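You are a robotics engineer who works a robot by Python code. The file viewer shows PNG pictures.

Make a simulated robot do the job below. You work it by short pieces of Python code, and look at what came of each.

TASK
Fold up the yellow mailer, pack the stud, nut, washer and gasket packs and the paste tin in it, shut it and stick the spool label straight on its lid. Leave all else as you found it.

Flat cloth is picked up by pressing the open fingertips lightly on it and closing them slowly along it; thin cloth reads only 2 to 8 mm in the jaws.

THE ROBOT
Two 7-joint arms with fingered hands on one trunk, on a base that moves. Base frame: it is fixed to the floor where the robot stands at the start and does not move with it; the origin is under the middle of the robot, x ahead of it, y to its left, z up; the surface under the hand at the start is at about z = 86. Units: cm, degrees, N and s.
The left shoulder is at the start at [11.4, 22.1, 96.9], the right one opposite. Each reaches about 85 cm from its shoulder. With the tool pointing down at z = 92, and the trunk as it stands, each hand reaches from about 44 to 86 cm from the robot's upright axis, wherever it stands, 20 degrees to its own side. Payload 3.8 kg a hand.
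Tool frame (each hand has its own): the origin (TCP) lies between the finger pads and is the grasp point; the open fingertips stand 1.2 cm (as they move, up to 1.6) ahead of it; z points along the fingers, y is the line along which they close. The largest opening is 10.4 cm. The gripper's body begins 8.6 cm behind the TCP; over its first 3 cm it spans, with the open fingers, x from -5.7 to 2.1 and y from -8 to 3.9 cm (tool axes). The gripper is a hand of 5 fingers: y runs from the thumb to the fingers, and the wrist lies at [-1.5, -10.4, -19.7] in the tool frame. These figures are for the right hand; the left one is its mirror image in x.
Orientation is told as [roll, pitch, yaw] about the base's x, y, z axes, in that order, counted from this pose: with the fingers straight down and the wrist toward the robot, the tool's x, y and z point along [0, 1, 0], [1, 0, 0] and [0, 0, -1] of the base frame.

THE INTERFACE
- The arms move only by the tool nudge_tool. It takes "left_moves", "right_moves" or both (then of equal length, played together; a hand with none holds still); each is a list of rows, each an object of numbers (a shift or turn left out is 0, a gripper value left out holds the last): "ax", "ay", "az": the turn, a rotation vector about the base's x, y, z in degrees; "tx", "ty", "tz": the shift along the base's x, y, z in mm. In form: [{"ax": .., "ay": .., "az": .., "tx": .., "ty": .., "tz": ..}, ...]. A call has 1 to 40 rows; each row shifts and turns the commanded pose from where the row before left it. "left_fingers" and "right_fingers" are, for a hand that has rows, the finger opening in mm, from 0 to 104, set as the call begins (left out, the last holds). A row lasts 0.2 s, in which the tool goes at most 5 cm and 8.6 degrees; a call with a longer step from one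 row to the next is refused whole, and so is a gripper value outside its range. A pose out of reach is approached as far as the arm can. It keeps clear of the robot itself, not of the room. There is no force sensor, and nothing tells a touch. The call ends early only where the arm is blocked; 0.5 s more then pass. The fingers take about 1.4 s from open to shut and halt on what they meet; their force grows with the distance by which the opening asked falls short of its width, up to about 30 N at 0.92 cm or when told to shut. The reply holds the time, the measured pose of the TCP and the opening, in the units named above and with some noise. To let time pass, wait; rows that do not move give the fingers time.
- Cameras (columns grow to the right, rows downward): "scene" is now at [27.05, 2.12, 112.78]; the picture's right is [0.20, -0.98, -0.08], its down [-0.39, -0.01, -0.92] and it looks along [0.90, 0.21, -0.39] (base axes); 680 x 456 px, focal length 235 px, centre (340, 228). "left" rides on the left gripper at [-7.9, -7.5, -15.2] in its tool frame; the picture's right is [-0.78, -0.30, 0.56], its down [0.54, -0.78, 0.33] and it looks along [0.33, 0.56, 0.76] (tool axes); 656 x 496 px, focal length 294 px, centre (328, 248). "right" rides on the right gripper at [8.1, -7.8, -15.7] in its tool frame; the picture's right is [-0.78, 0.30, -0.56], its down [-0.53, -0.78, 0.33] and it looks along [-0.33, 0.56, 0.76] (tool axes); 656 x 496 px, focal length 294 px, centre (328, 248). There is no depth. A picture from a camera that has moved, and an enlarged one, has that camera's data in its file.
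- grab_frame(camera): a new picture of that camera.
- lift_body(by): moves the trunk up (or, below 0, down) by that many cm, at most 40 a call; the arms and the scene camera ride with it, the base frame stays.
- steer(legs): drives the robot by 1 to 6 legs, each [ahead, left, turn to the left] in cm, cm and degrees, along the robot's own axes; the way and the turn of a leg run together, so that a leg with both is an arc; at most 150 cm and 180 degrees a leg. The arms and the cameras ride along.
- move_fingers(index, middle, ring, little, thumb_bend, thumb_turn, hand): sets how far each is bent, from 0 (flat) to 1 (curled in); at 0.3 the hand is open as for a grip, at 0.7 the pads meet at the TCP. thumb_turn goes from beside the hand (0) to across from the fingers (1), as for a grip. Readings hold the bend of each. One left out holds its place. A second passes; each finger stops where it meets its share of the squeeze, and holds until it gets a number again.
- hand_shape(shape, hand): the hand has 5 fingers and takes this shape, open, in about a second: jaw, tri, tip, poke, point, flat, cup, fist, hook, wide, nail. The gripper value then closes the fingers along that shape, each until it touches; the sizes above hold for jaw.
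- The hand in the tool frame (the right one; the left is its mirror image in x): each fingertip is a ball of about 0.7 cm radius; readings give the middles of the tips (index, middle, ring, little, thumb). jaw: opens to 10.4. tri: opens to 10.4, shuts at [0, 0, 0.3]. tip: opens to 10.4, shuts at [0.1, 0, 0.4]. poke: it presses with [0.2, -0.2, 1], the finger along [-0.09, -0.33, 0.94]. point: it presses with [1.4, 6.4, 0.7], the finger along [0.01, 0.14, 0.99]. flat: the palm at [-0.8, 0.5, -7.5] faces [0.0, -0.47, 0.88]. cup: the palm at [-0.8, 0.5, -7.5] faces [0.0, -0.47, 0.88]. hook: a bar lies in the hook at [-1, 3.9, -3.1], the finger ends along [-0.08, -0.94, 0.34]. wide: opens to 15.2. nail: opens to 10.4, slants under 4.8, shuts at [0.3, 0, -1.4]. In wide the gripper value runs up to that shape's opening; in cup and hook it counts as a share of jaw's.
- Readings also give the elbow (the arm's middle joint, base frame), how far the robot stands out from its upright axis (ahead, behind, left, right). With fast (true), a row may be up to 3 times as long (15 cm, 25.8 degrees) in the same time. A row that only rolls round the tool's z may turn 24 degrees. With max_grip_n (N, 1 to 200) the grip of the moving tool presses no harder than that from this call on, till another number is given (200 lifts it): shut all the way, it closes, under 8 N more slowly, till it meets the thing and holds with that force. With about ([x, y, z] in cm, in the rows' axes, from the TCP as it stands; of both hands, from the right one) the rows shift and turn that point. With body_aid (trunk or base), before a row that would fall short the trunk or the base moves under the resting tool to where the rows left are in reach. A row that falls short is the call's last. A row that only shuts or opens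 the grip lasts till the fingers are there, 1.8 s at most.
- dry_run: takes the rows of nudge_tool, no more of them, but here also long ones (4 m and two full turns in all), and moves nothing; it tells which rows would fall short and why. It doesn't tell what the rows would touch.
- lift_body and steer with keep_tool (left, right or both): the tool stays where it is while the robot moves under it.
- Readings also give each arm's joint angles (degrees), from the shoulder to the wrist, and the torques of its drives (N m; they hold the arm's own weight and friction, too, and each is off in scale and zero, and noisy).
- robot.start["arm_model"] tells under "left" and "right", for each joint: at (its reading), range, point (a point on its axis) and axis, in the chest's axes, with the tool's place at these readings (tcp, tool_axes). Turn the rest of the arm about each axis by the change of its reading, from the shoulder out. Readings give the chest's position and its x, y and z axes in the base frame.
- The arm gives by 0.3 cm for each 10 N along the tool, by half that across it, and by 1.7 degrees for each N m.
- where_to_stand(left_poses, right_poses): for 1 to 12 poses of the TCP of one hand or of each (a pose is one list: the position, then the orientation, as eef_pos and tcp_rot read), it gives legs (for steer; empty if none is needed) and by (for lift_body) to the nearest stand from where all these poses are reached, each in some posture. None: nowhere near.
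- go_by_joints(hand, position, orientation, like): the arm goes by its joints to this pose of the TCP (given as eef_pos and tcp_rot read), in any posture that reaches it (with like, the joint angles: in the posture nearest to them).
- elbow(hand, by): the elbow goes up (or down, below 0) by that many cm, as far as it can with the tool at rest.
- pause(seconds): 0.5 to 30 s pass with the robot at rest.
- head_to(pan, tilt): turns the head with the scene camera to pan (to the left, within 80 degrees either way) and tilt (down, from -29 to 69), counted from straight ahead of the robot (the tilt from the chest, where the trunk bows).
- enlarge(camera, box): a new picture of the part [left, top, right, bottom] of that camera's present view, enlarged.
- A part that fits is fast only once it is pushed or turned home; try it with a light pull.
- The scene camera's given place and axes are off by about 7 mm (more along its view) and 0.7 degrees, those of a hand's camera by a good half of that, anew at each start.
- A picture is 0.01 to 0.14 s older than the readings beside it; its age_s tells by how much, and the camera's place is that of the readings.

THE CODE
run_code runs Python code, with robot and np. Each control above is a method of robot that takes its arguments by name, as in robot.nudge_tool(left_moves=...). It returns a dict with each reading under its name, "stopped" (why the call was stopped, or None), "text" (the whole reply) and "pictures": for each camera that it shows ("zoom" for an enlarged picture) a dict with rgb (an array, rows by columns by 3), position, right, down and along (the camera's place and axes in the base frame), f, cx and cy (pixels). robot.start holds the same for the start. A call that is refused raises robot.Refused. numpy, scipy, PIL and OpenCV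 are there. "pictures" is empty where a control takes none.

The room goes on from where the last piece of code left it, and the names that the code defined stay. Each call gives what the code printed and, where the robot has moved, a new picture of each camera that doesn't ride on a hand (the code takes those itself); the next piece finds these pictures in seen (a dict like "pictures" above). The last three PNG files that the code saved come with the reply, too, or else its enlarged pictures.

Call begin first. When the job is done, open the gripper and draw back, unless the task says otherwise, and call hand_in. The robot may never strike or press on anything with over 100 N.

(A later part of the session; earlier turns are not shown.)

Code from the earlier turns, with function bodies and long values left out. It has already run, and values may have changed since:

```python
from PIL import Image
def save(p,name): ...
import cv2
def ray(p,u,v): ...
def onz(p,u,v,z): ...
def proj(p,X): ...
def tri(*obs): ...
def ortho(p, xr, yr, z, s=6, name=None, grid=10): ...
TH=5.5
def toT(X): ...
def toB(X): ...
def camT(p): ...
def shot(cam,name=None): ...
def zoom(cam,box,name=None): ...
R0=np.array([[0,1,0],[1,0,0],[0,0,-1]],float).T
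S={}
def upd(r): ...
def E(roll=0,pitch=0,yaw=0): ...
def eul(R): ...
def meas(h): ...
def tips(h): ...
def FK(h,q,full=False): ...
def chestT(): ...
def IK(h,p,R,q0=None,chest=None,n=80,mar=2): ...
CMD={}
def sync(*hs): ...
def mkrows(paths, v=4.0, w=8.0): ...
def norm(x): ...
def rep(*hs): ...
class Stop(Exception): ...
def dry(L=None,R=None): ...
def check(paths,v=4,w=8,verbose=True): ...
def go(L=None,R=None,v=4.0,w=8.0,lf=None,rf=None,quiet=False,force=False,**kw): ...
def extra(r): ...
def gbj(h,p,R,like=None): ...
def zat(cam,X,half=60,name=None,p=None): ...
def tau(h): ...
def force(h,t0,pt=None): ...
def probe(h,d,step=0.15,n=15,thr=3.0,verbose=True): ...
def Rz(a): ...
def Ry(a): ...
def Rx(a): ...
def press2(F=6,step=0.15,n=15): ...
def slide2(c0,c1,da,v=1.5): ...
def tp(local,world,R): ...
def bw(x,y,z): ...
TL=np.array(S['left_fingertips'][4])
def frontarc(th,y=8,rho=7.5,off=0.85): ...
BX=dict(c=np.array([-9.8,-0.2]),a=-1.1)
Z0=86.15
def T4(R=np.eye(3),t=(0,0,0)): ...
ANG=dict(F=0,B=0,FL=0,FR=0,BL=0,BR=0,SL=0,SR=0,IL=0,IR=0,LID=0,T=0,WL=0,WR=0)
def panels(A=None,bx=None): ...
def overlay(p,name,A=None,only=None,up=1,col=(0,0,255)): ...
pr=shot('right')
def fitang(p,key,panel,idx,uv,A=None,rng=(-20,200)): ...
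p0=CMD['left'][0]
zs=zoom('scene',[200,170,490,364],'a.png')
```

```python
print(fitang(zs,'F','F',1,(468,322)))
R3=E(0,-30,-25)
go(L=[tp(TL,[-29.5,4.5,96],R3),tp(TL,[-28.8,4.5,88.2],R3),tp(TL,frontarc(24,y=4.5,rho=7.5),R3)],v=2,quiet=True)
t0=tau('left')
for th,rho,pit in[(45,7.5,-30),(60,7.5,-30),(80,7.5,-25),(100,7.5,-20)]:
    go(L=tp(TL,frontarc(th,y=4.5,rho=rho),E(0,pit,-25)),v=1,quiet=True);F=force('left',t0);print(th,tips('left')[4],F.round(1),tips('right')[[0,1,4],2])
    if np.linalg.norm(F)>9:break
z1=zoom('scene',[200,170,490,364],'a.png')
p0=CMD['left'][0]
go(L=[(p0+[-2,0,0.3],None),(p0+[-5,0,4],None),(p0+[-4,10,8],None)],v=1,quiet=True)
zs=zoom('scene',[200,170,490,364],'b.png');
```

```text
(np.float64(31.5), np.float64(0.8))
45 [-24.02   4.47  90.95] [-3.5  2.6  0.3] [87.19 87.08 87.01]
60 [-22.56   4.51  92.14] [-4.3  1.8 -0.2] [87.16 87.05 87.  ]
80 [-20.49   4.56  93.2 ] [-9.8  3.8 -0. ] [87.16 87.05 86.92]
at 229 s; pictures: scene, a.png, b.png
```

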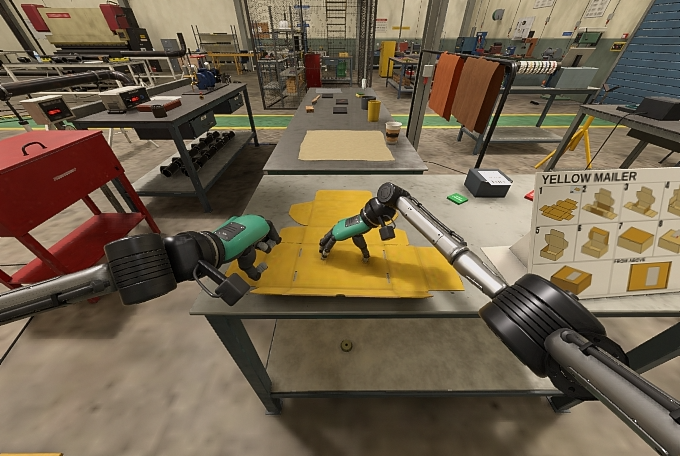

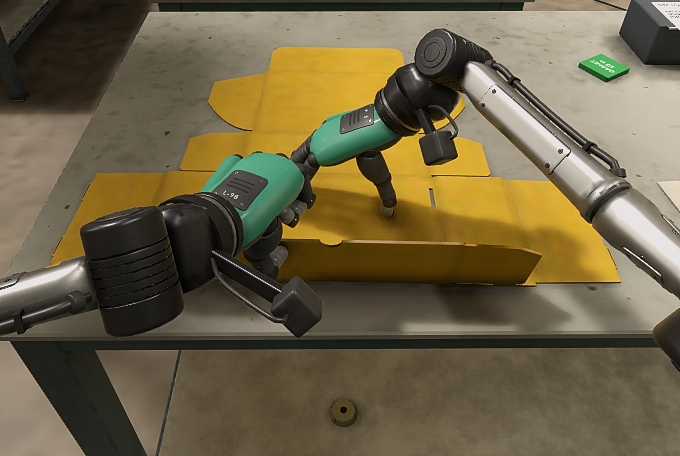

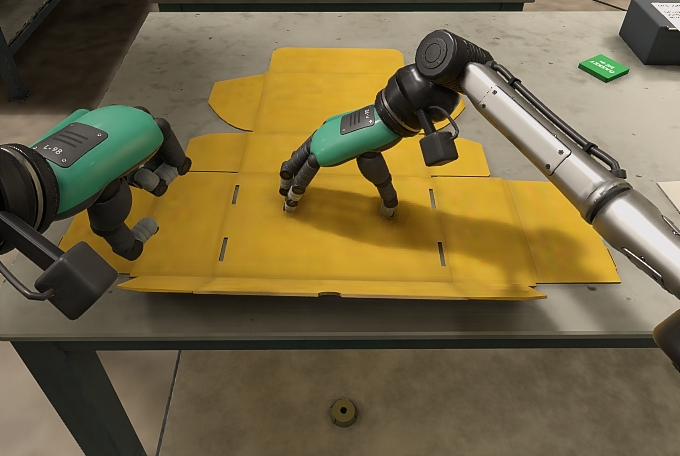

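```python
print(fitang(zs,'F','F',1,(470,299)),fitang(z1,'F','F',1,(465,243)))
overlay(z1,'c.png',dict(F=80))
R3=E(0,-30,0)
go(L=[tp(TL,[-28.5,9,97],R3),tp(TL,[-27.5,9,89.8],R3),tp(TL,frontarc(38,y=9,rho=7.5),R3)],v=2,quiet=True)
t0=tau('left')
for th,rho,pit in[(50,7.5,-28),(65,7.6,-25),(80,7.6,-20),(95,7.6,-15),(110,7.6,-10),(125,7.6,-5),(135,7.6,-5)]:
    go(L=tp(TL,frontarc(th,y=9,rho=rho),E(0,pit,0)),v=1,quiet=True);F=force('left',t0);print(th,tips('left')[4],F.round(1),tips('right')[[0,1,4],2])
    if np.linalg.norm(F)>13:break
z1=zoom('scene',[200,170,490,364]);overlay(z1,'a.png',dict(F=th));shot('right','b.png');
```

```text
(np.float64(45.5), np.float64(1.0)) (np.float64(79.5), np.float64(0.5))
50 [-23.71   9.03  91.37] [-2.5  0.5 -0.3] [87.13 87.02 86.96]
65 [-22.2    8.84  92.69] [-4.1  0.8 -0.9] [87.16 87.05 87.07]
80 [-20.38   8.89  93.46] [-6.3  1.  -0.3] [87.16 87.05 87.01]
95 [-18.45   8.89  93.83] [-7.9  0.7  0.1] [87.13 87.02 87.06]
110 [-16.51   8.78  93.61] [-6.7  0.6 -1.8] [87.15 87.04 86.94]
125 [-14.66   8.83  93.11] [-6.1  0.4 -2.7] [87.17 87.06 86.94]
135 [-13.46   8.71  92.35] [-7.2 -0.1 -1.5] [87.13 87.02 87.08]
at 240 s; pictures: scene, c.png, a.png, b.png
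```

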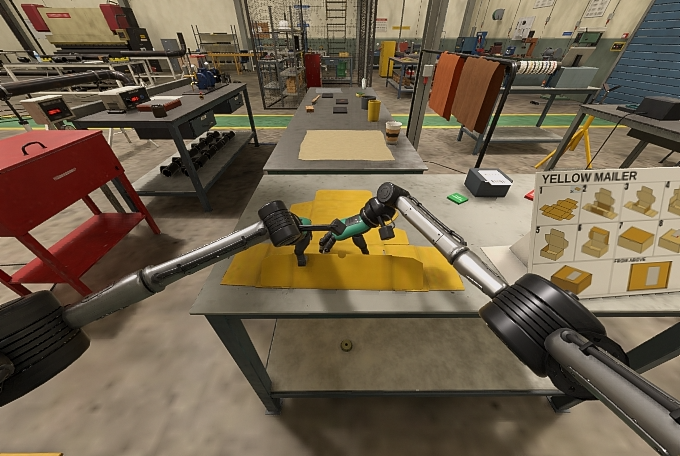

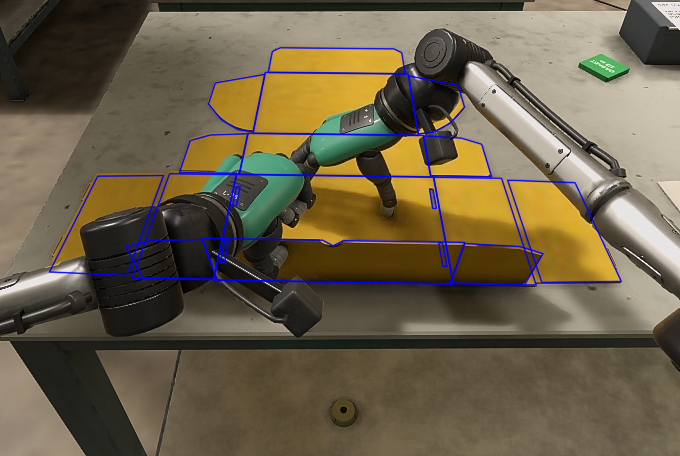

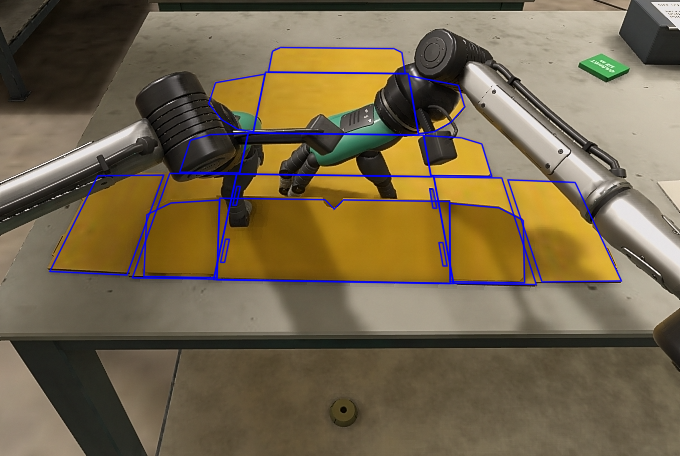

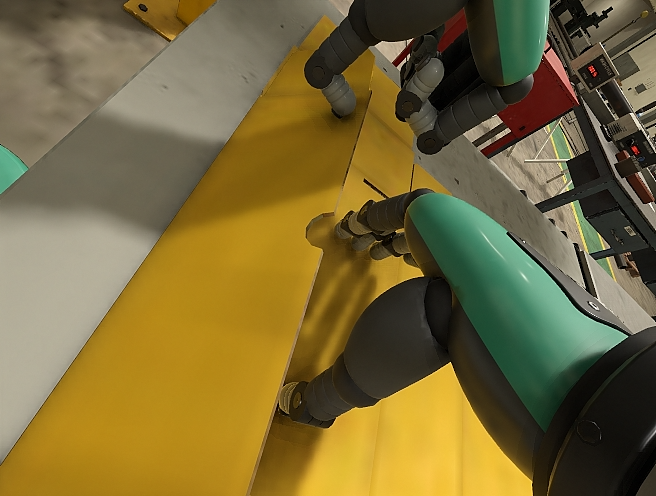

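```python
go(L=[tp(TL,frontarc(115,y=9,rho=7.6),E(0,-10,0)),tp(TL,frontarc(95,y=9,rho=7.7),E(0,-20,0)),tp(TL,frontarc(80,y=9,rho=7.9),E(0,-25,0)),tp(TL,[-24,9,98],E(0,-25,0)),tp(TL,[-22,22,103],E(0,-10,-20))],v=1,quiet=True)
zs=zoom('scene',[200,170,490,364],'a.png');overlay(zs,'b.png',dict(F=90))
```

```text
at 248 s; pictures: scene, a.png, b.png
```

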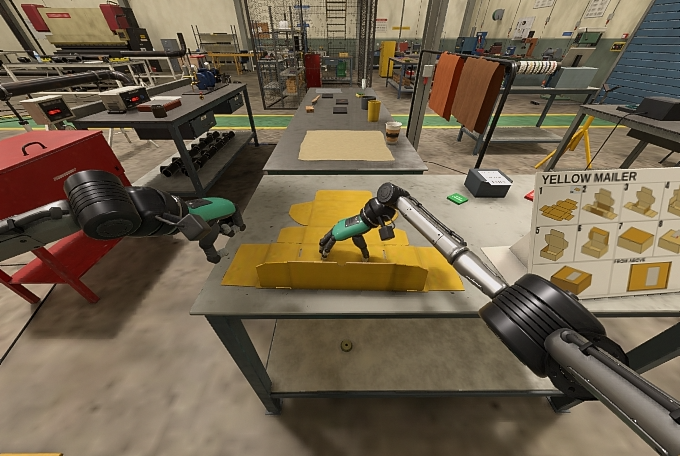

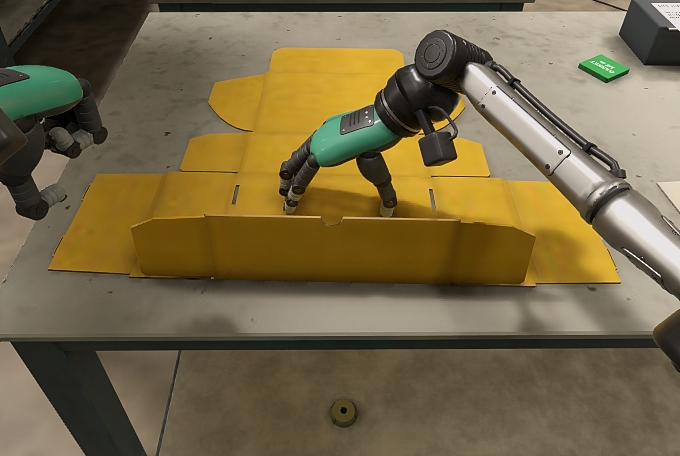

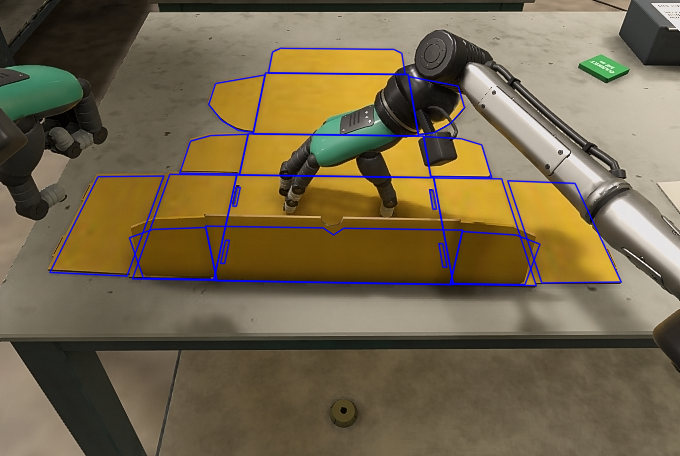

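```python
print(fitang(zs,'F','F',1,(460,219)));ANG['F']=101
go(R=[(CMD['right'][0]+[0,0,14],None),([-14,-22,108],E(0,0,50))],quiet=True,v=3)
Rv=Ry(22)@E(0,0,-90)
go(L=[([-20,15,112],E(0,0,-45)),([-20,-2,114],Rv)])
robot.head_to(pan=5,tilt=18)
def toolview(h,xplane=0.0,s=20,yr=(-22,14),zr=(-28,4),cam='scene'):
    p0,R=meas(h);z=zat(cam,p0+R@[0,-4,-11],150)
    ys=np.arange(yr[0],yr[1],1/s);zs_=np.arange(zr[0],zr[1],1/s)
    ZZ,YY=np.meshgrid(zs_,ys,indexing='ij')
    P=p0+np.stack([np.full_like(YY,xplane),YY,ZZ],-1)@R.T
    uv=proj(z,P).astype(np.float32);im=np.ascontiguousarray(cv2.remap(z['rgb'],uv[...,0],uv[...,1],cv2.INTER_CUBIC))
    im=(255*(im/255.)**0.6).astype(np.uint8);ov=im.copy()
    for y in range(yr[0],yr[1],2):
        c=int((y-yr[0])*s);cv2.line(ov,(c,0),(c,2000),(0,255,255),1)
    for zz in range(zr[0],zr[1],2):
        c=int((zz-zr[0])*s);cv2.line(ov,(0,c),(2000,c),(0,255,255),1)
    im=cv2.addWeighted(im,.75,ov,.25,0)
    for y in range(yr[0],yr[1],2): cv2.putText(im,str(y),(int((y-yr[0])*s)+1,11),0,.38,(255,0,0),1)
    for zz in range(zr[0],zr[1],2): cv2.putText(im,str(zz),(1,int((zz-zr[0])*s)-1),0,.38,(255,0,0),1)
    for t in S[h+'_fingertips']: cv2.circle(im,(int((t[1]-yr[0])*s),int((t[2]-zr[0])*s)),3,(255,0,255),-1)
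    return im
def shape(h,sh,op=None,wait=1.2):
    upd(robot.hand_shape(hand=h,shape=sh));upd(robot.pause(seconds=wait))
    if op is not None:
        go(**{h[0].upper():(None,None),h[0]+'f':op},quiet=True);upd(robot.pause(seconds=0.6))
def fing(h,wait=1.2,**kw):
    upd(robot.move_fingers(hand=h,**kw));upd(robot.pause(seconds=wait))
shape('left','jaw');Image.fromarray(toolview('left')).save('a.png');print(S['left_fingertips'])
shape('left','point');Image.fromarray(toolview('left')).save('b.png');print(S['left_fingertips'],S['left_bend'])
fing('left',index=0);Image.fromarray(toolview('left')).save('c.png');print(S['left_fingertips'],S['left_bend'])
```

```text
(np.float64(99.5), np.float64(0.6))
left p [-20.29  -2.23 113.94] eul [-22.   0. -90.] err [-0.29 -0.23 -0.06] [0.3 0.  0.1] open 3.57 q [ 86.  15. -57.  68. 109. -97. -26.]
[[-0.61, 5.9, 0.33], [1.12, 5.94, 0.32], [2.65, 5.87, 0.1], [4.21, 5.34, -1.68], [-0.13, -5.91, 0.28]]
[[-1.39, 6.29, 0.01], [0.99, -0.72, -5.77], [2.49, -0.93, -6.26], [3.76, -1.12, -6.61], [-1.8, 3.09, -2.75]] [0.28, 1.0, 1.0, 1.0, 0.99, 0.87]
[[-1.2, 9.71, -2.48], [0.99, -0.72, -5.77], [2.49, -0.93, -6.26], [3.76, -1.12, -6.61], [-1.8, 3.09, -2.75]] [0.0, 1.0, 1.0, 1.0, 0.99, 0.87]
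at 265 s; pictures: scene, a.png, b.png, c.png
```

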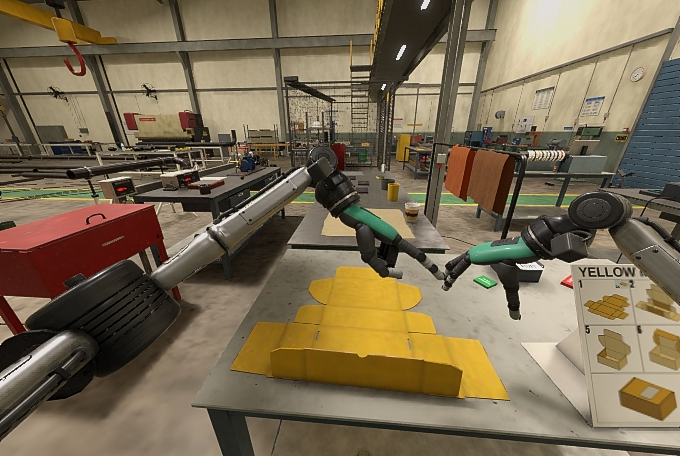

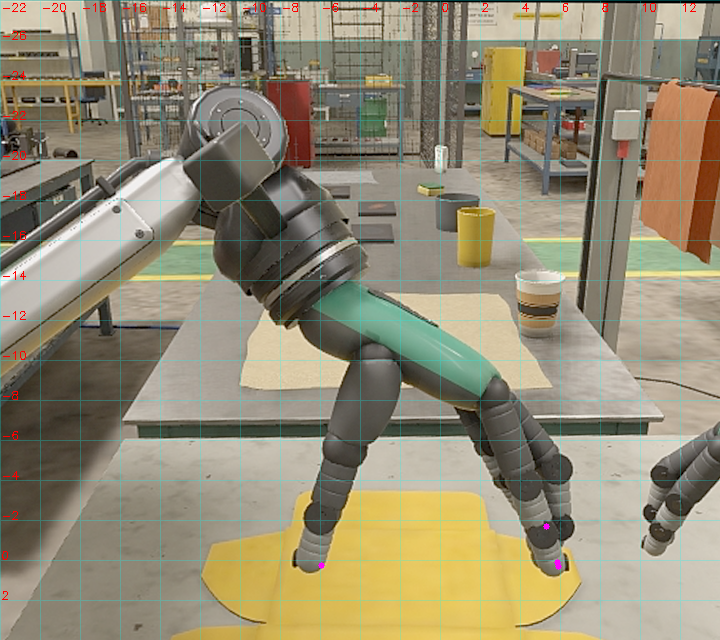

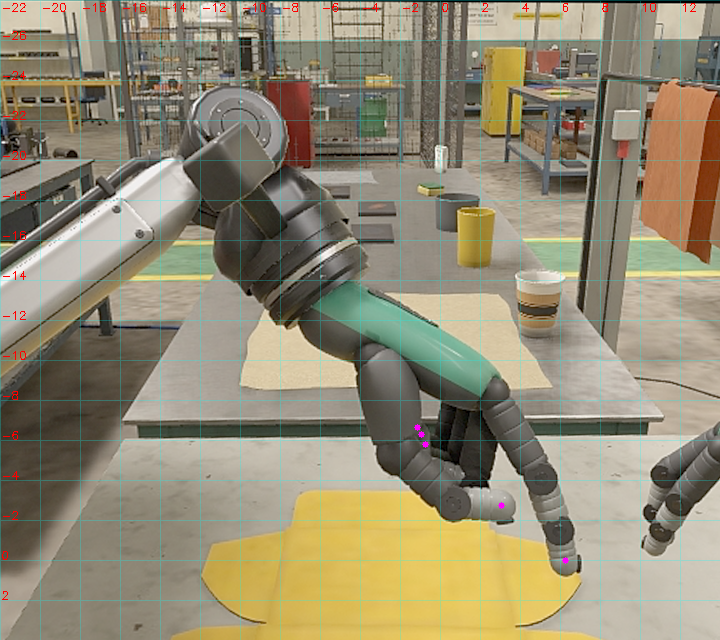

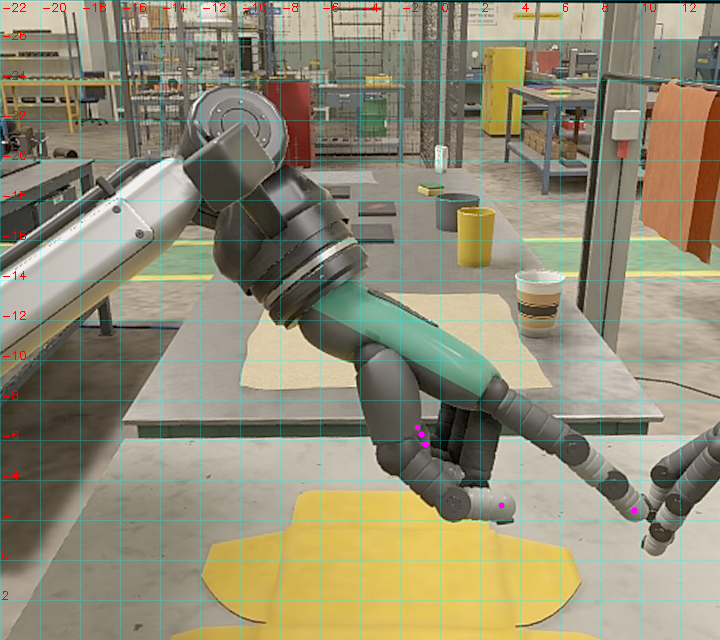

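```python
def seg(a,b,r0,r1,n): return [(np.array(a,float)*(1-t)+np.array(b,float)*t,r0*(1-t)+r1*t) for t in np.linspace(0,1,n)]
def two(base,tip,l1,l2,side):
    base=np.array(base,float);tip=np.array(tip,float);d=tip-base;L=np.linalg.norm(d);u=d/L
    if L>=l1+l2: return base+u*l1*L/(l1+l2)
    a=(l1*l1-l2*l2+L*L)/(2*L);hh=np.sqrt(max(0,l1*l1-a*a));n=np.array(side,float);n-=u*(n@u);n/=np.linalg.norm(n)
    return base+u*a+n*hh
def handmodel(h,ft=None):
    ft=np.array(S[h+'_fingertips'] if ft is None else ft,float).copy();s=1 if h=='left' else -1;ft[:,0]*=s
    G={}
    M=[(-1.0,2.6,-8.3),(1.1,2.9,-8.2),(2.9,2.4,-8.5),(4.5,1.3,-9.0)]
    for i,nm in enumerate(['idx','mid','ring','lit']):
        m=np.array(M[i]);d=ft[i]-m;L=np.linalg.norm(d);side=np.array([0,d[2],-d[1]]);l1=4.7 if i<3 else 4.2
        l2=float(np.interp(L,[4,6,8,9.2],[3.3,3.7,4.2,4.6]))
        pip=two(m,ft[i],l1,l2,side);e=ft[i]-pip;dip=two(pip,ft[i],2.5,2.1,[0,e[2],-e[1]])
        G[nm]=seg(m,pip,.9,.8,5)+seg(pip,dip,.8,.75,3)[1:]+seg(dip,ft[i],.75,.7,3)[1:-1];G[nm+'T']=[(ft[i],.7)]
    b=np.array([-0.7,-3.3,-9.6]);d=ft[4]-b;side=np.array([0,-d[2],d[1]])
    ip=two(b,ft[4],8.0,2.4,side) if np.linalg.norm(d)>8.3 else two(b,ft[4],7.4,2.4,side)
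    e=ip-b;mp=two(b,ip,4.6,3.5,[0,-e[2],e[1]])
    G['th']=seg(b,mp,1.5,1.15,5)+seg(mp,ip,1.1,.85,4)[1:]+seg(ip,ft[4],.8,.7,3)[1:-1];G['thT']=[(ft[4],.7)]
    G['palm']=sum([seg((x,1.7-max(0,x-2)*.4,-8.8),(1.5+(x-1.5)*.6,-4.8,-12),1.2,1.9,6) for x in(-.9,.9,2.7,4.4)],[])
    G['wrist']=seg((1.5,-6,-14),(1.5,-8,-16.8),3,3.3,3)+seg((-1.5,-10.3,-20),(4.5,-10.3,-20),2.9,2.9,4)
    G['cam']=[(np.array([-8.3,-8.3,-16.5]),2.5)]+seg((-7,-8,-17),(-1,-6.5,-17),1,1,4)
    names=[];C=[];Rr=[]
    for k,v in G.items():
        for c,r in v: names.append(k);C.append(np.array(c)*[s,1,1]);Rr.append(r)
    return np.array(names),np.array(C),np.array(Rr)
def polydist(P,M,pts):
    Mi=np.linalg.inv(M);q=P@Mi[:3,:3].T+Mi[:3,3];v=(pts@Mi[:3,:3].T+Mi[:3,3])[:,:2]
    dm=np.full(len(P),1e9);ins=np.zeros(len(P),bool)
    for a,b in zip(v,np.roll(v,-1,0)):
        t=np.clip((q[:,:2]-a)@(b-a)/((b-a)@(b-a)),0,1);dm=np.minimum(dm,np.linalg.norm(q[:,:2]-a-t[:,None]*(b-a),axis=1))
        if a[1]!=b[1]: ins^=((a[1]>q[:,1])!=(b[1]>q[:,1]))&(q[:,0]<(b[0]-a[0])*(q[:,1]-a[1])/(b[1]-a[1])+a[0])
    dm[ins]=0;return np.hypot(dm,q[:,2])-0.15
def clear(h,pose,A=None,ft=None,lim=0.8,other=None,bx=None):
    nm,C,r=handmodel(h,ft);P=pose[0]+C@pose[1].T;out={}
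    D={k:polydist(P,M,pts)-r for k,(M,pts) in panels(A,bx).items() if not k.startswith('slot')}
    D['table']=np.linalg.norm(np.maximum(np.c_[-24.6-P[:,0],P[:,1]-35.6,P[:,2]-86.0],0),axis=1)-r
    if other is not None:
        o='left' if h=='right' else 'right';n2,C2,r2=handmodel(o,other[2] if len(other)>2 else None);P2=other[0]+C2@other[1].T
        D['other']=(np.linalg.norm(P[:,None]-P2[None],axis=2)-r2).min(1)-r-1.5
    for k,d in D.items():
        for g in set(nm[d<lim]): out[k+':'+g]=round(float(d[nm==g].min()),1)
    return dict(sorted(out.items(),key=lambda t:t[1]))
ANG['F']=100
go(L=([-20,16,108],E(0,0,-30)),quiet=True)
shape('left','tip',50);shape('right','tip',50)
robot.head_to(pan=0,tilt=40)
def fw(y,r,A=None): return (panels(A)['F'][0]@[-r,y,0,1])[:3]
RL=E(0,0,-1);pL=fw(15.5,6.3);pR=fw(-15.5,6.3);print(pL,pR)
go(L=[(pL+[0,0,8],RL),(pL,RL)],R=[(pR+[0,0,8],RL),(pR,RL)])
print(clear('left',CMD['left'],other=CMD['right']))
shot('left','a.png');shot('right','b.png');
```

```text
[-16.71  15.44  92.35] [-17.3  -15.56  92.35]
left p [-16.93  15.32  92.47] eul [ 0.  0. -1.] err [-0.22 -0.11  0.12] [ 0.2  0.3 -0.3] open 4.88 q [ 64.  53. -72. 117.  38. -74.  63.]
right p [-17.84 -15.54  92.55] eul [ 0.  0. -1.] err [-0.54  0.02  0.2 ] [ 0.1 -0.   0. ] open 4.91 q [ 37.  44. -42. 119.  28. -84.  51.]
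{'FL:mid': 0.0, 'FL:ring': 0.8}
at 280 s; pictures: scene, a.png, b.png
```

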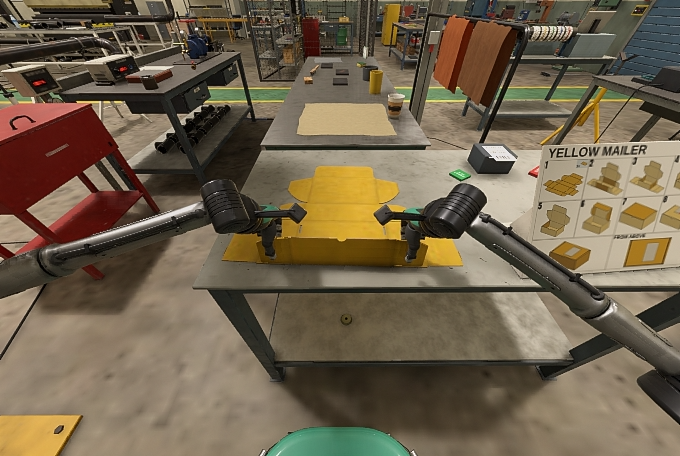

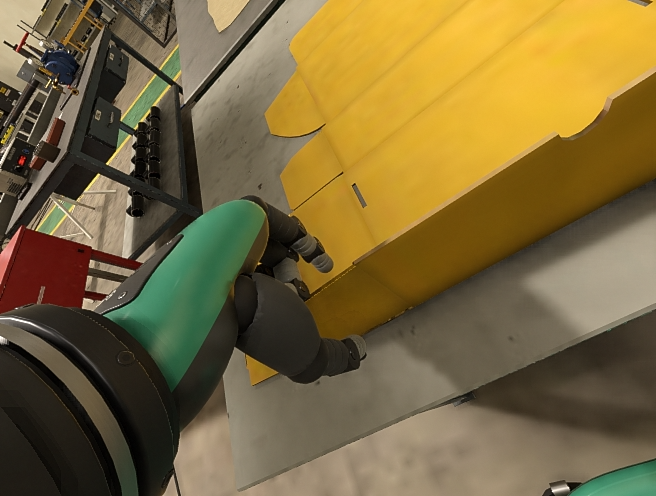

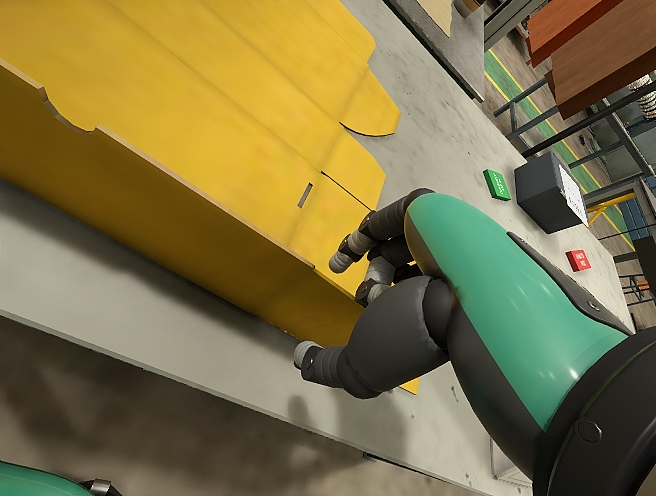

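```python
go(L=(None,None),R=(None,None),lf=0,rf=0,max_grip_n=10)
upd(robot.pause(seconds=0.6));print(S['left_opening'],S['right_opening'])
slide2(BX['c'],[-14,-0.2],1.1,v=1)
BX=dict(c=np.array([-14,-0.2]),a=0)
zs=zoom('scene',[180,135,480,336]);overlay(zs,'a.png')
r=upd(robot.steer(legs=[[0,10,0]]));print(r['stopped'],extra(r),toT([*S['robot x, y, heading'][:2],0]),S['robot x, y, heading'][2]);sync();rep()
BX=dict(c=np.array([-14,9.8]),a=0)
zs=zoom('scene',[180,135,480,336]);overlay(zs,'b.png')
```

```text
left p [-16.91  15.3   92.47] eul [ 0.  0. -1.] err [-0.2  -0.13  0.12] [ 0.2  0.3 -0.3] open 0.08 q [ 64.  53. -72. 117.  38. -74.  63.]
right p [-17.81 -15.56  92.53] eul [ 0.  0. -1.] err [-0.51 -0.    0.18] [ 0.1 -0.   0.1] open 0.0 q [ 37.  44. -42. 119.  28. -84.  51.]
0.08 0.0
left p [-21.35  15.18  92.4 ] eul [ 0.  0. -0.] err [-0.15 -0.12  0.05] [ 0.2  0.2 -0.4] open 0.08 q [ 62.  57. -73. 126.  36. -77.  70.]
right p [-21.57 -15.77  92.39] eul [ 0. -0. -0.] err [-0.36 -0.07  0.04] [ 0.1 -0.3 -0.2] open 0.0 q [ 32.  49. -41. 127.  27. -84.  54.]
None [] [-66.74  10.04   0.  ] 5.5
left p [-21.4   25.34  92.57] eul [ 0.  0. -0.] err [0. 0. 0.] [0. 0. 0.] open 0.08 q [ 62.  57. -73. 126.  36. -77.  69.]
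right p [-21.65  -5.71  92.59] eul [ 0. -0.  0.] err [0. 0. 0.] [0. 0. 0.] open 0.0 q [ 32.  49. -41. 127.  27. -84.  54.]
at 286 s; pictures: scene, a.png, b.png
```

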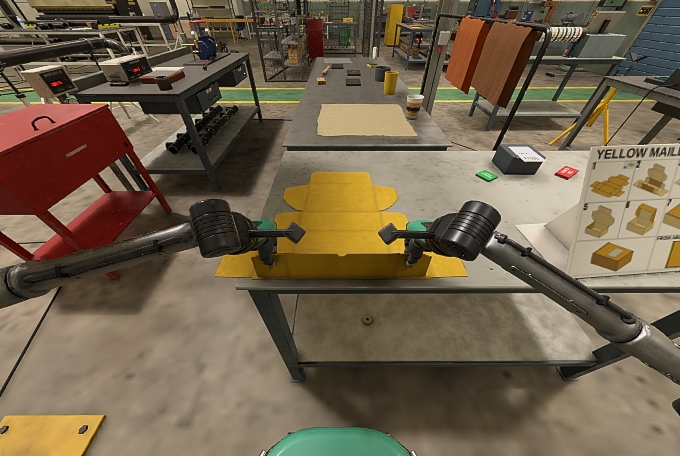

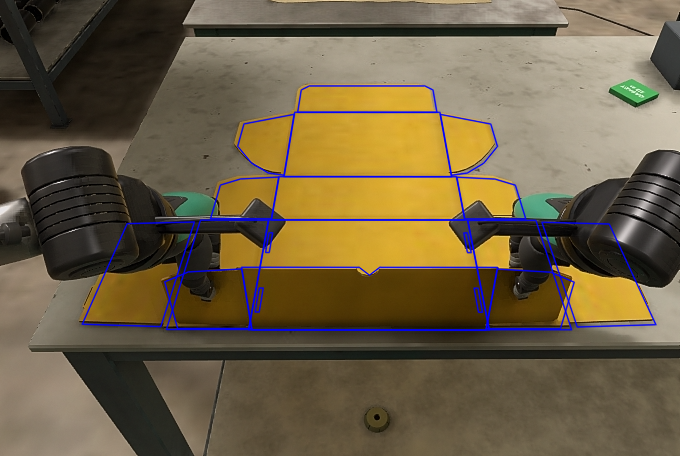

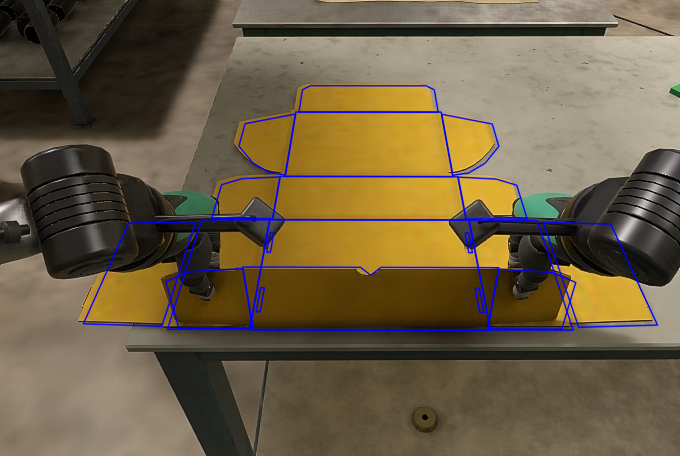

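```python
def rpos(): return toT([*S['robot x, y, heading'][:2],0])[:2],round(S['robot x, y, heading'][2]-TH,1)
def steer(*legs,**kw):
    r=upd(robot.steer(legs=[[float(x) for x in l] for l in legs],**kw));print(r['stopped'],extra(r),rpos())
    if not kw: sync()
def lift(by,**kw):
    r=upd(robot.lift_body(by=by,**kw));print(r['stopped'],extra(r),chestT()[0])
    if not kw: sync()
steer([0,9.3,0])
go(L=(None,None),R=(None,None),lf=50,rf=50,max_grip_n=200,quiet=True);upd(robot.pause(seconds=0.5))
go(L=[(CMD['left'][0]+[0,0,8],None),([-18,50,103],E(0,0,-30))],R=[(CMD['right'][0]+[0,0,8],None),([-18,-6,103],E(0,0,20))],quiet=True)
steer([7,0,0]);lift(-6)
BX=dict(c=np.array([-13.7,19.4]),a=0.3)
zs=zoom('scene',[170,130,510,358]);overlay(zs,'a.png');ortho(zs,(-36,36),(-16,56),86.3,10,'b.png',5);
```

```text
None [] (array([-66.52,  20.09]), 0.2)
None [] (array([-59.61,  20.13]), -0.1)
None [] [-58.85  19.95 115.92]
at 295 s; pictures: scene, a.png, b.png
```

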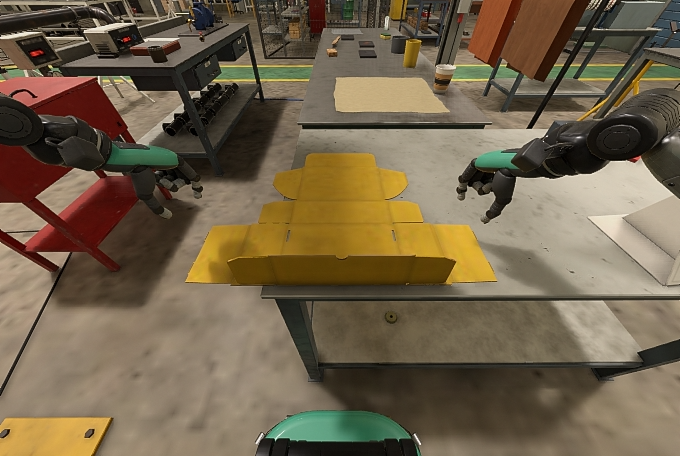

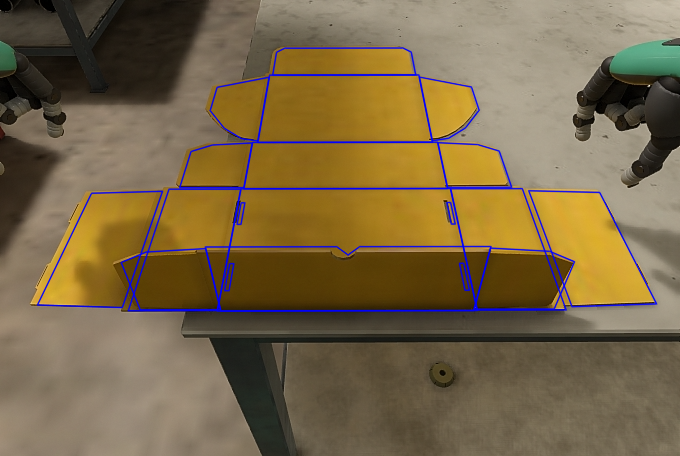

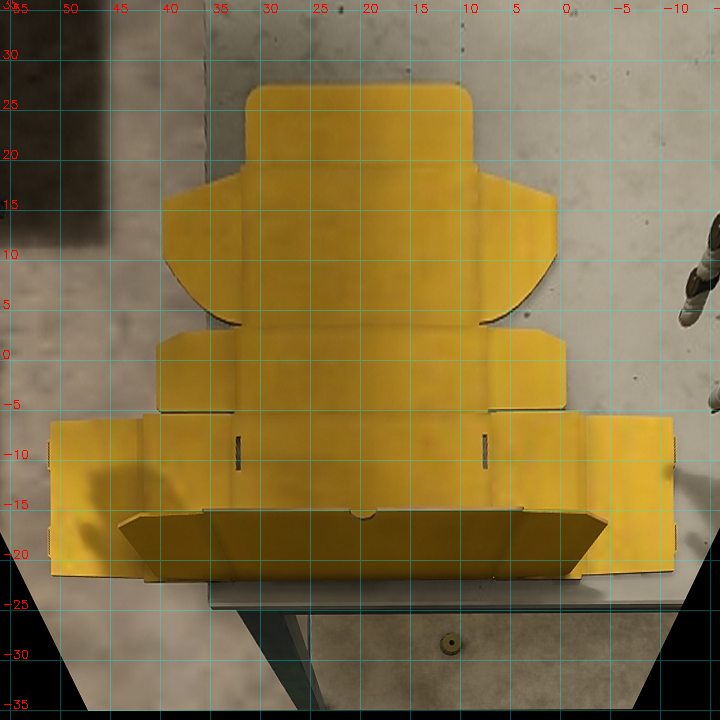

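```python
BX=dict(c=np.array([-13.6,19.85]),a=0.4);ANG['F']=97
shape('right','jaw',104);shape('left','point')
JAWR=np.array(S['right_fingertips']);PTL=np.array(S['left_fingertips']);print(JAWR,PTL)
FLL=PTL.copy();FLL[0]=[-1.2,9.71,-2.48]
def onp(panel,x,y,z,A=None): return (panels(A)[panel][0]@[x,y,z,1])[:3]
for fx in(-1.5,-2.3,-3):
    hold=tp(JAWR[1],bw(fx,-1,87.0),E(0,-2,0))
    print(fx,[clear('right',hold,dict(F=f,B=b,LID=l,WL=l)) for f,b,l in[(97,0,0),(80,0,0),(90,124,15)]])
hold=tp(JAWR[1],bw(-2.3,-1,87.0),E(0,-2,0))
def backstate(tb,k=1.0):
    d=min(1,tb/34)*k;return dict(F=90,B=tb,LID=15*d,WL=17*d)
def backpose(tb,yw,xl,yaw,pit,roll=0):
    A=backstate(tb);P=onp('WL',xl,yw,-0.85,A);return tp(FLL[0],P,Ry(roll)@E(0,pit,yaw)),A
q=None
for tb,yw,xl,yaw,pit,roll in[(0,5.3,8.5,-50,-37,0),(10,4.7,8,-50,-37,0),(25,4.5,7.5,-60,-37,0),(45,4.5,7.5,-75,-35,0),(65,4.5,7.5,-85,-35,0),(85,4.5,7.5,-90,-35,0),(105,4.5,7.5,-90,-35,-10),(124,4.5,7.5,-90,-35,-15)]:
    ps,A=backpose(tb,yw,xl,yaw,pit,roll);q,e=IK('left',*ps,q)
    print(tb,ps[0],q.round(0),round(e,2),clear('left',ps,A,FLL,other=hold,lim=0.6))
```

```text
[[ 0.65  5.74  0.3 ]
 [-1.11  5.9   0.47]
 [-2.71  5.94  0.01]
 [-4.33  5.67 -1.97]
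 [ 0.01 -5.98  0.23]] [[-1.48  6.26 -0.02]
 [ 0.99 -0.68 -5.7 ]
 [ 2.43 -0.99 -6.26]
 [ 3.74 -1.   -6.71]
 [-1.84  3.09 -2.68]]
-1.5 [{'base:midT': -0.0, 'F:palm': -0.0, 'base:idxT': 0.2, 'table:midT': 0.3, 'base:ringT': 0.5, 'table:idxT': 0.5, 'F:lit': 0.7, 'table:ringT': 0.8}, {'base:midT': -0.0, 'base:idxT': 0.2, 'table:midT': 0.3, 'base:ringT': 0.5, 'F:th': 0.5, 'table:idxT': 0.5, 'table:ringT': 0.8}, {'base:midT': -0.0, 'base:idxT': 0.2, 'table:midT': 0.3, 'F:palm': 0.4, 'base:ringT': 0.5, 'table:idxT': 0.5, 'table:ringT': 0.8}]
-2.3 [{'base:midT': -0.0, 'F:palm': -0.0, 'F:lit': 0.1, 'base:idxT': 0.2, 'table:midT': 0.3, 'base:ringT': 0.5, 'F:ring': 0.5, 'table:idxT': 0.5, 'F:idx': 0.6, 'F:mid': 0.8, 'table:ringT': 0.8}, {'base:midT': -0.0, 'base:idxT': 0.2, 'table:midT': 0.3, 'base:ringT': 0.5, 'table:idxT': 0.5, 'F:palm': 0.7, 'table:ringT': 0.8}, {'base:midT': -0.0, 'F:palm': -0.0, 'base:idxT': 0.2, 'table:midT': 0.3, 'base:ringT': 0.5, 'table:idxT': 0.5, 'F:lit': 0.7, 'table:ringT': 0.8}]
-3 [{'F:lit': -0.2, 'base:midT': -0.0, 'F:idx': 0.0, 'F:palm': 0.0, 'F:ring': 0.0, 'base:idxT': 0.2, 'F:mid': 0.2, 'table:midT': 0.3, 'base:ringT': 0.5, 'table:idxT': 0.5, 'table:ringT': 0.8}, {'base:midT': -0.0, 'base:idxT': 0.2, 'table:midT': 0.3, 'base:ringT': 0.5, 'F:palm': 0.5, 'table:idxT': 0.5, 'table:ringT': 0.8}, {'F:palm': -0.1, 'base:midT': -0.0, 'base:idxT': 0.2, 'F:lit': 0.3, 'table:midT': 0.3, 'base:ringT': 0.5, 'table:idxT': 0.5, 'F:ring': 0.7, 'table:ringT': 0.8}]
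0 [ 8.57 42.7  77.48] [ 54.  23. -25.  30. 117. -56. -99.] 0.02 {'IL:cam': -2.2, 'WL:idx': -0.5, 'WL:idxT': -0.0}
10 [ 7.8  42.15 81.39] [ 48.  30. -27.  49. 115. -52. -87.] 0.0 {'WL:idx': -0.7, 'WL:idxT': -0.0}
25 [ 6.27 42.4  86.49] [ 53.  33. -28.  49. 116. -64. -85.] 0.02 {'WL:idx': -0.8, 'WL:idxT': 0.0}
45 [ 3.45 42.94 91.38] [ 63.  33. -31.  42. 116. -82. -87.] 0.0 {'WL:idx': -0.1, 'WL:idxT': 0.0}
65 [-0.35 42.9  93.82] [ 64.  35. -32.  47. 118. -91. -86.] 0.0 {'WL:idxT': 0.0, 'WL:idx': 0.2}
85 [-5.26 42.78 94.42] [ 55.  42. -29.  62. 122. -92. -82.] 0.0 {'WL:idxT': -0.0, 'WL:idx': 0.3}
105 [-9.32 42.75 93.42] [ 40.  50. -22.  81. 125. -84. -89.] 0.0 {'WL:idxT': 0.0, 'WL:idx': 0.4}
124 [-13.09  42.72  90.79] [ 25.  56. -16.  91. 128. -78. -97.] 0.01 {'WL:idxT': 0.0, 'WL:idx': 0.4}
at 301 s; pictures: scene
```

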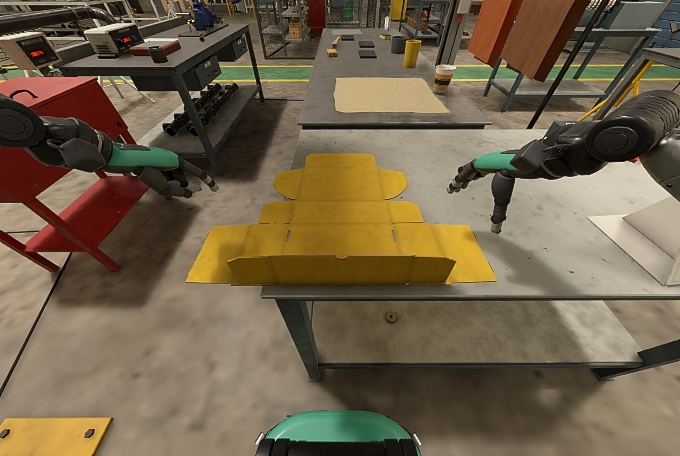

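```python
def F_(yaw,slope=0,twist=0): return Rz(yaw)@Ry(slope)@Rx(twist)@Ry(-39)@R0
hold=tp(JAWR[1],bw(-1.8,-1,87.0),E(0,-2,0))
go(R=[(hold[0]+[0,0,14],hold[1]),(hold[0]+[0,0,0.8],hold[1])],quiet=True,v=3)
probe('right',[0,0,-1],0.25,12,13)
Rp=E(0,5,-50)
pa=tp(PTL[0],onp('F',-7.3,10,2.0),Rp)
for f in(97,88,80): print(clear('left',tp(PTL[0],onp('F',-7.3,10,0.85,dict(F=f)),Rp),dict(F=f),other=CMD['right']))
go(L=[(pa[0]+[0,0,7],Rp),pa],quiet=True)
shot('left','a.png');shot('right','b.png');
```

```text
[-21.31  19.95  87.81] [-21.25  19.97  87.78] F [-0.2 -0.3  0.5] tipz [87.67 87.51 87.35]
[-21.31  19.95  87.56] [-21.17  19.94  87.4 ] F [ 0.3  0.1 -0.3] tipz [87.29 87.13 86.97]
[-21.31  19.95  87.31] [-21.26  20.    87.21] F [ 0.  -0.3  1.1] tipz [87.11 86.95 86.77]
[-21.31  19.95  87.06] [-21.09  19.9   87.19] F [-0.2 -1.1  4. ] tipz [87.12 87.12 86.72]
[-21.31  19.95  86.81] [-21.31  19.95  87.13] F [ 0.  -1.4  8.4] tipz [87.12 87.11 86.55]
[-21.31  19.95  86.56] [-21.3   19.99  87.09] F [-1.2 -2.8 15.8] tipz [87.15 87.16 86.43]
{'F:idx': -0.1, 'F:idxT': -0.0}
{'F:idxT': -0.0, 'F:idx': 0.1}
{'F:idxT': -0.0, 'F:idx': 0.2}
at 313 s; pictures: scene, a.png, b.png
```

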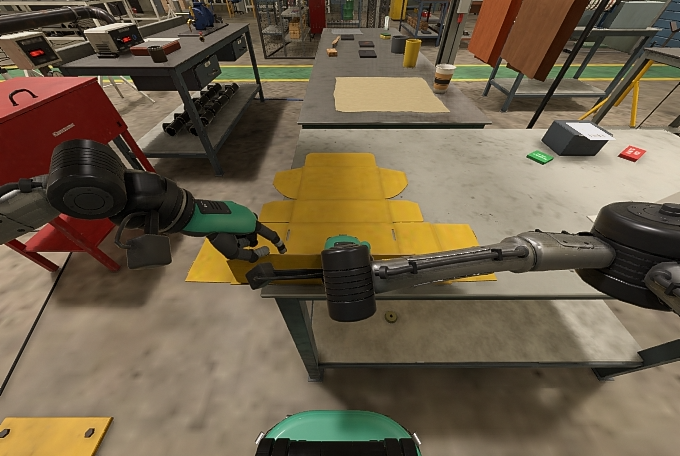

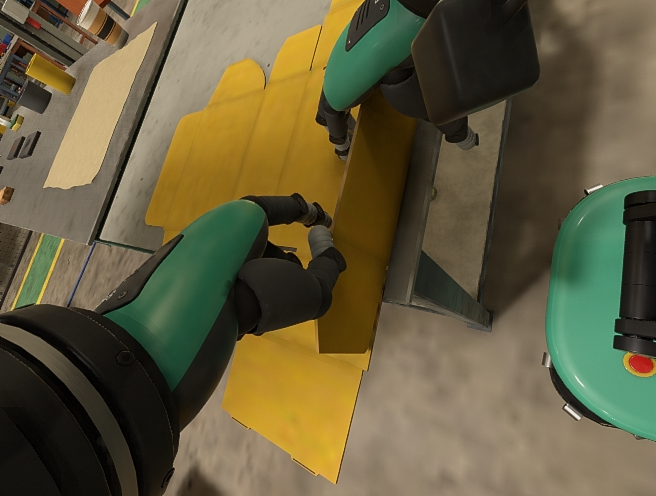

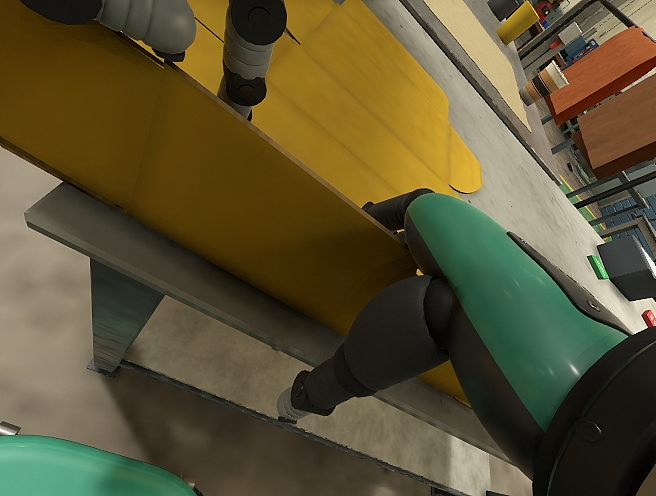

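```python
t0=tau('left')
for f in(92,86,80):
    go(L=tp(PTL[0],onp('F',-7.3,10,0.85,dict(F=f)),Rp),v=1,quiet=True);print(tips('left')[0],force('left',t0).round(1))
overlay(shot('left'),'a.png',dict(F=80),only=['F','FL','base'])
go(L=[tp(PTL[0],onp('F',-7.3,10,2.0),Rp),tp(PTL[0],onp('F',-7.3,12,2.0)+[0,0,5],Rp)],v=1.5,quiet=True)
overlay(shot('left'),'b.png',dict(F=90),only=['F','FL','base','SL'])
overlay(shot('right'),'c.png',dict(F=90),only=['F','FL','base','SL'])
```

```text
[-21.02  29.88  93.26] [0.3 0.5 1.4]
[-21.7   29.73  93.25] [-0.   0.9  2.4]
[-22.45  30.07  93.34] [0.  0.9 2.5]
at 318 s; pictures: scene, a.png, b.png, c.png
```

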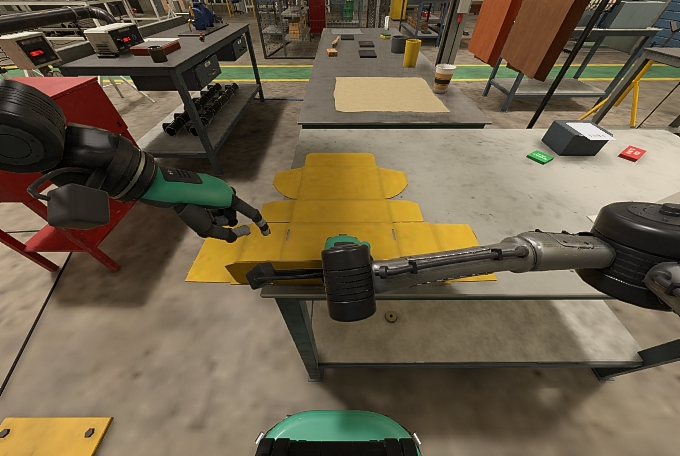

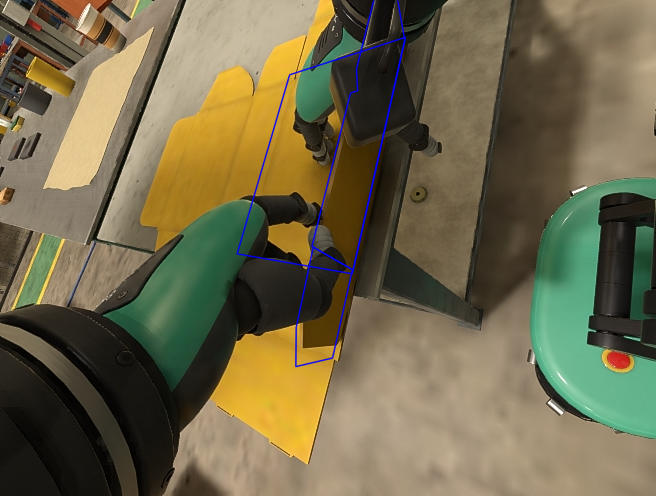

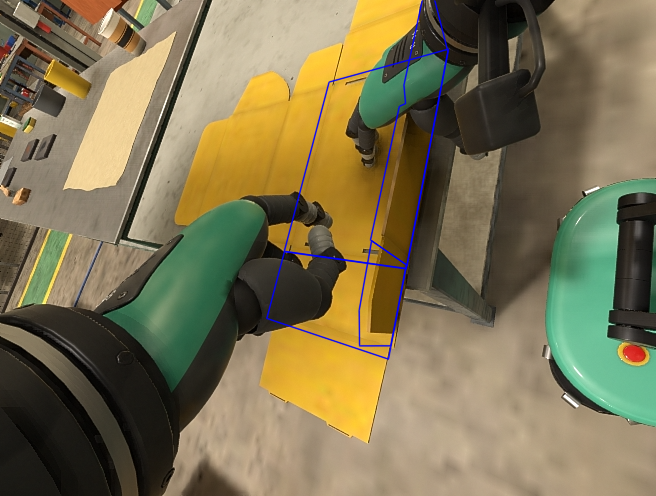

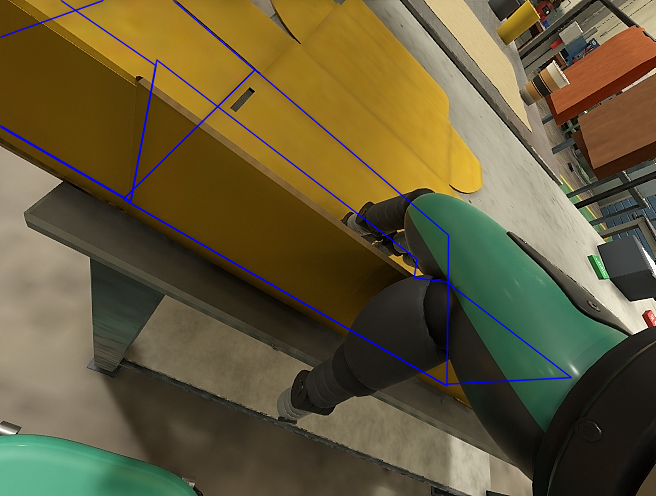

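```python
ANG['F']=85
go(L=([-8,48,103],E(0,-15,-45)),quiet=True)
fing('left',index=0,thumb_bend=0,thumb_turn=0,wait=2.0);FLL=np.array(S['left_fingertips']);print(FLL)
def backstate(tb,k=1.0):
    d=min(1,tb/34)*k;return dict(B=tb,LID=15*d,WL=17*d)
def backpose(tb,yw,xl,yaw,slope,twist,off=0.85):
    A=backstate(tb);P=onp('WL',xl,yw,-off,A);return tp(FLL[0],P,F_(yaw,slope,twist)),A
def along(h,path,A=None,ft=None,other=None,lim=0.6,v=1.5):
    rows,poses=mkrows({h:path},v,6);worst={}
    for i,ps in enumerate(poses[h]):
        for k,d in clear(h,ps,A,ft,lim,other).items():
            if d<worst.get(k,(9,))[0]: worst[k]=(d,i)
    return len(poses[h]),worst
R4=F_(-50,8,-50)
app=[tp(FLL[0],[12,46,96],R4),tp(FLL[0],[11,43,84.3],R4),tp(FLL[0],[12.3,36.8,84.3],R4)]
print(along('left',app,other=CMD['right']));dry(L=app)
plan=[(0,5.2,8.7,-50,8,-50,1.3),(10,4.5,8.3,-50,5,-45,1.2),(25,4.0,7.5,-58,0,-30,1.1),(45,4.0,7.5,-72,0,-15,.9),(65,4.0,7.5,-85,0,0,.85),(85,4.0,7.5,-90,3,0,.85),(105,4.0,7.5,-90,3,0,.85),(124,4.0,7.5,-90,3,0,.85)]
q=None
for pl_ in plan:
    ps,A=backpose(*pl_);q,e=IK('left',*ps,q)
    print(pl_[0],ps[0],q.round(0),round(e,2),clear('left',ps,A,FLL,other=CMD['right'],lim=0.6))
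```

```text
[[ -1.2    9.55  -2.46]
 [  0.99  -0.68  -5.7 ]
 [  2.43  -0.99  -6.26]
 [  3.74  -1.    -6.71]
 [-10.6   -4.56  -8.98]]
(26, {'WL:idx': (-0.0, 25), 'table:idxT': (0.5, 25)})
left hand would fall short: row 2 (row 2: the arm is stretched; short by 1.7 cm and 0.0 degrees; another posture of the arm reaches the last pose; with body_aid the robot looks for a place from which the rows are in reach)
left fingertips at the last pose, as now bent (base frame): [[72.9, 106.7, 84.2], [64.3, 112.9, 81.4], [64.6, 114.3, 80.5], [65.0, 115.2, 79.8], [56.4, 110.3, 91.0]]
0 [ 3.55 38.72 79.71] [ 55.  25. -31.  31. 119. -65. -48.] 0.01 {'WL:idx': -0.4, 'WL:idxT': 0.4}
10 [ 3.53 38.27 83.02] [ 50.  29. -30.  46. 119. -61. -46.] 0.01 {'WL:idx': -0.7, 'WL:idxT': 0.3}
25 [ 2.98 39.38 86.57] [ 52.  31. -27.  48. 120. -68. -60.] 0.0 {'WL:idx': -0.5, 'WL:idxT': 0.3}
45 [ 1.49 41.17 90.92] [ 59.  33. -28.  45. 118. -82. -73.] 0.01 {'WL:idx': -0.1, 'WL:idxT': 0.0}
65 [-0.14 41.77 93.47] [ 63.  33. -29.  44. 118. -92. -88.] 0.0 {'WL:idxT': 0.0, 'WL:idx': 0.1}
85 [-5.12 42.06 94.44] [ 55.  40. -27.  62. 120. -93. -82.] 0.03 {'WL:idxT': -0.0, 'WL:idx': 0.4}
105 [-10.5   42.02  93.17] [ 41.  48. -22.  79. 125. -87. -80.] 0.05 {'WL:idxT': -0.0, 'WL:idx': 0.5}
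124 [-14.91  41.99  90.33] [ 28.  53. -18.  89. 128. -83. -83.] 0.01 {'WL:idxT': 0.0, 'WL:idx': 0.6}
at 322 s; pictures: scene
```

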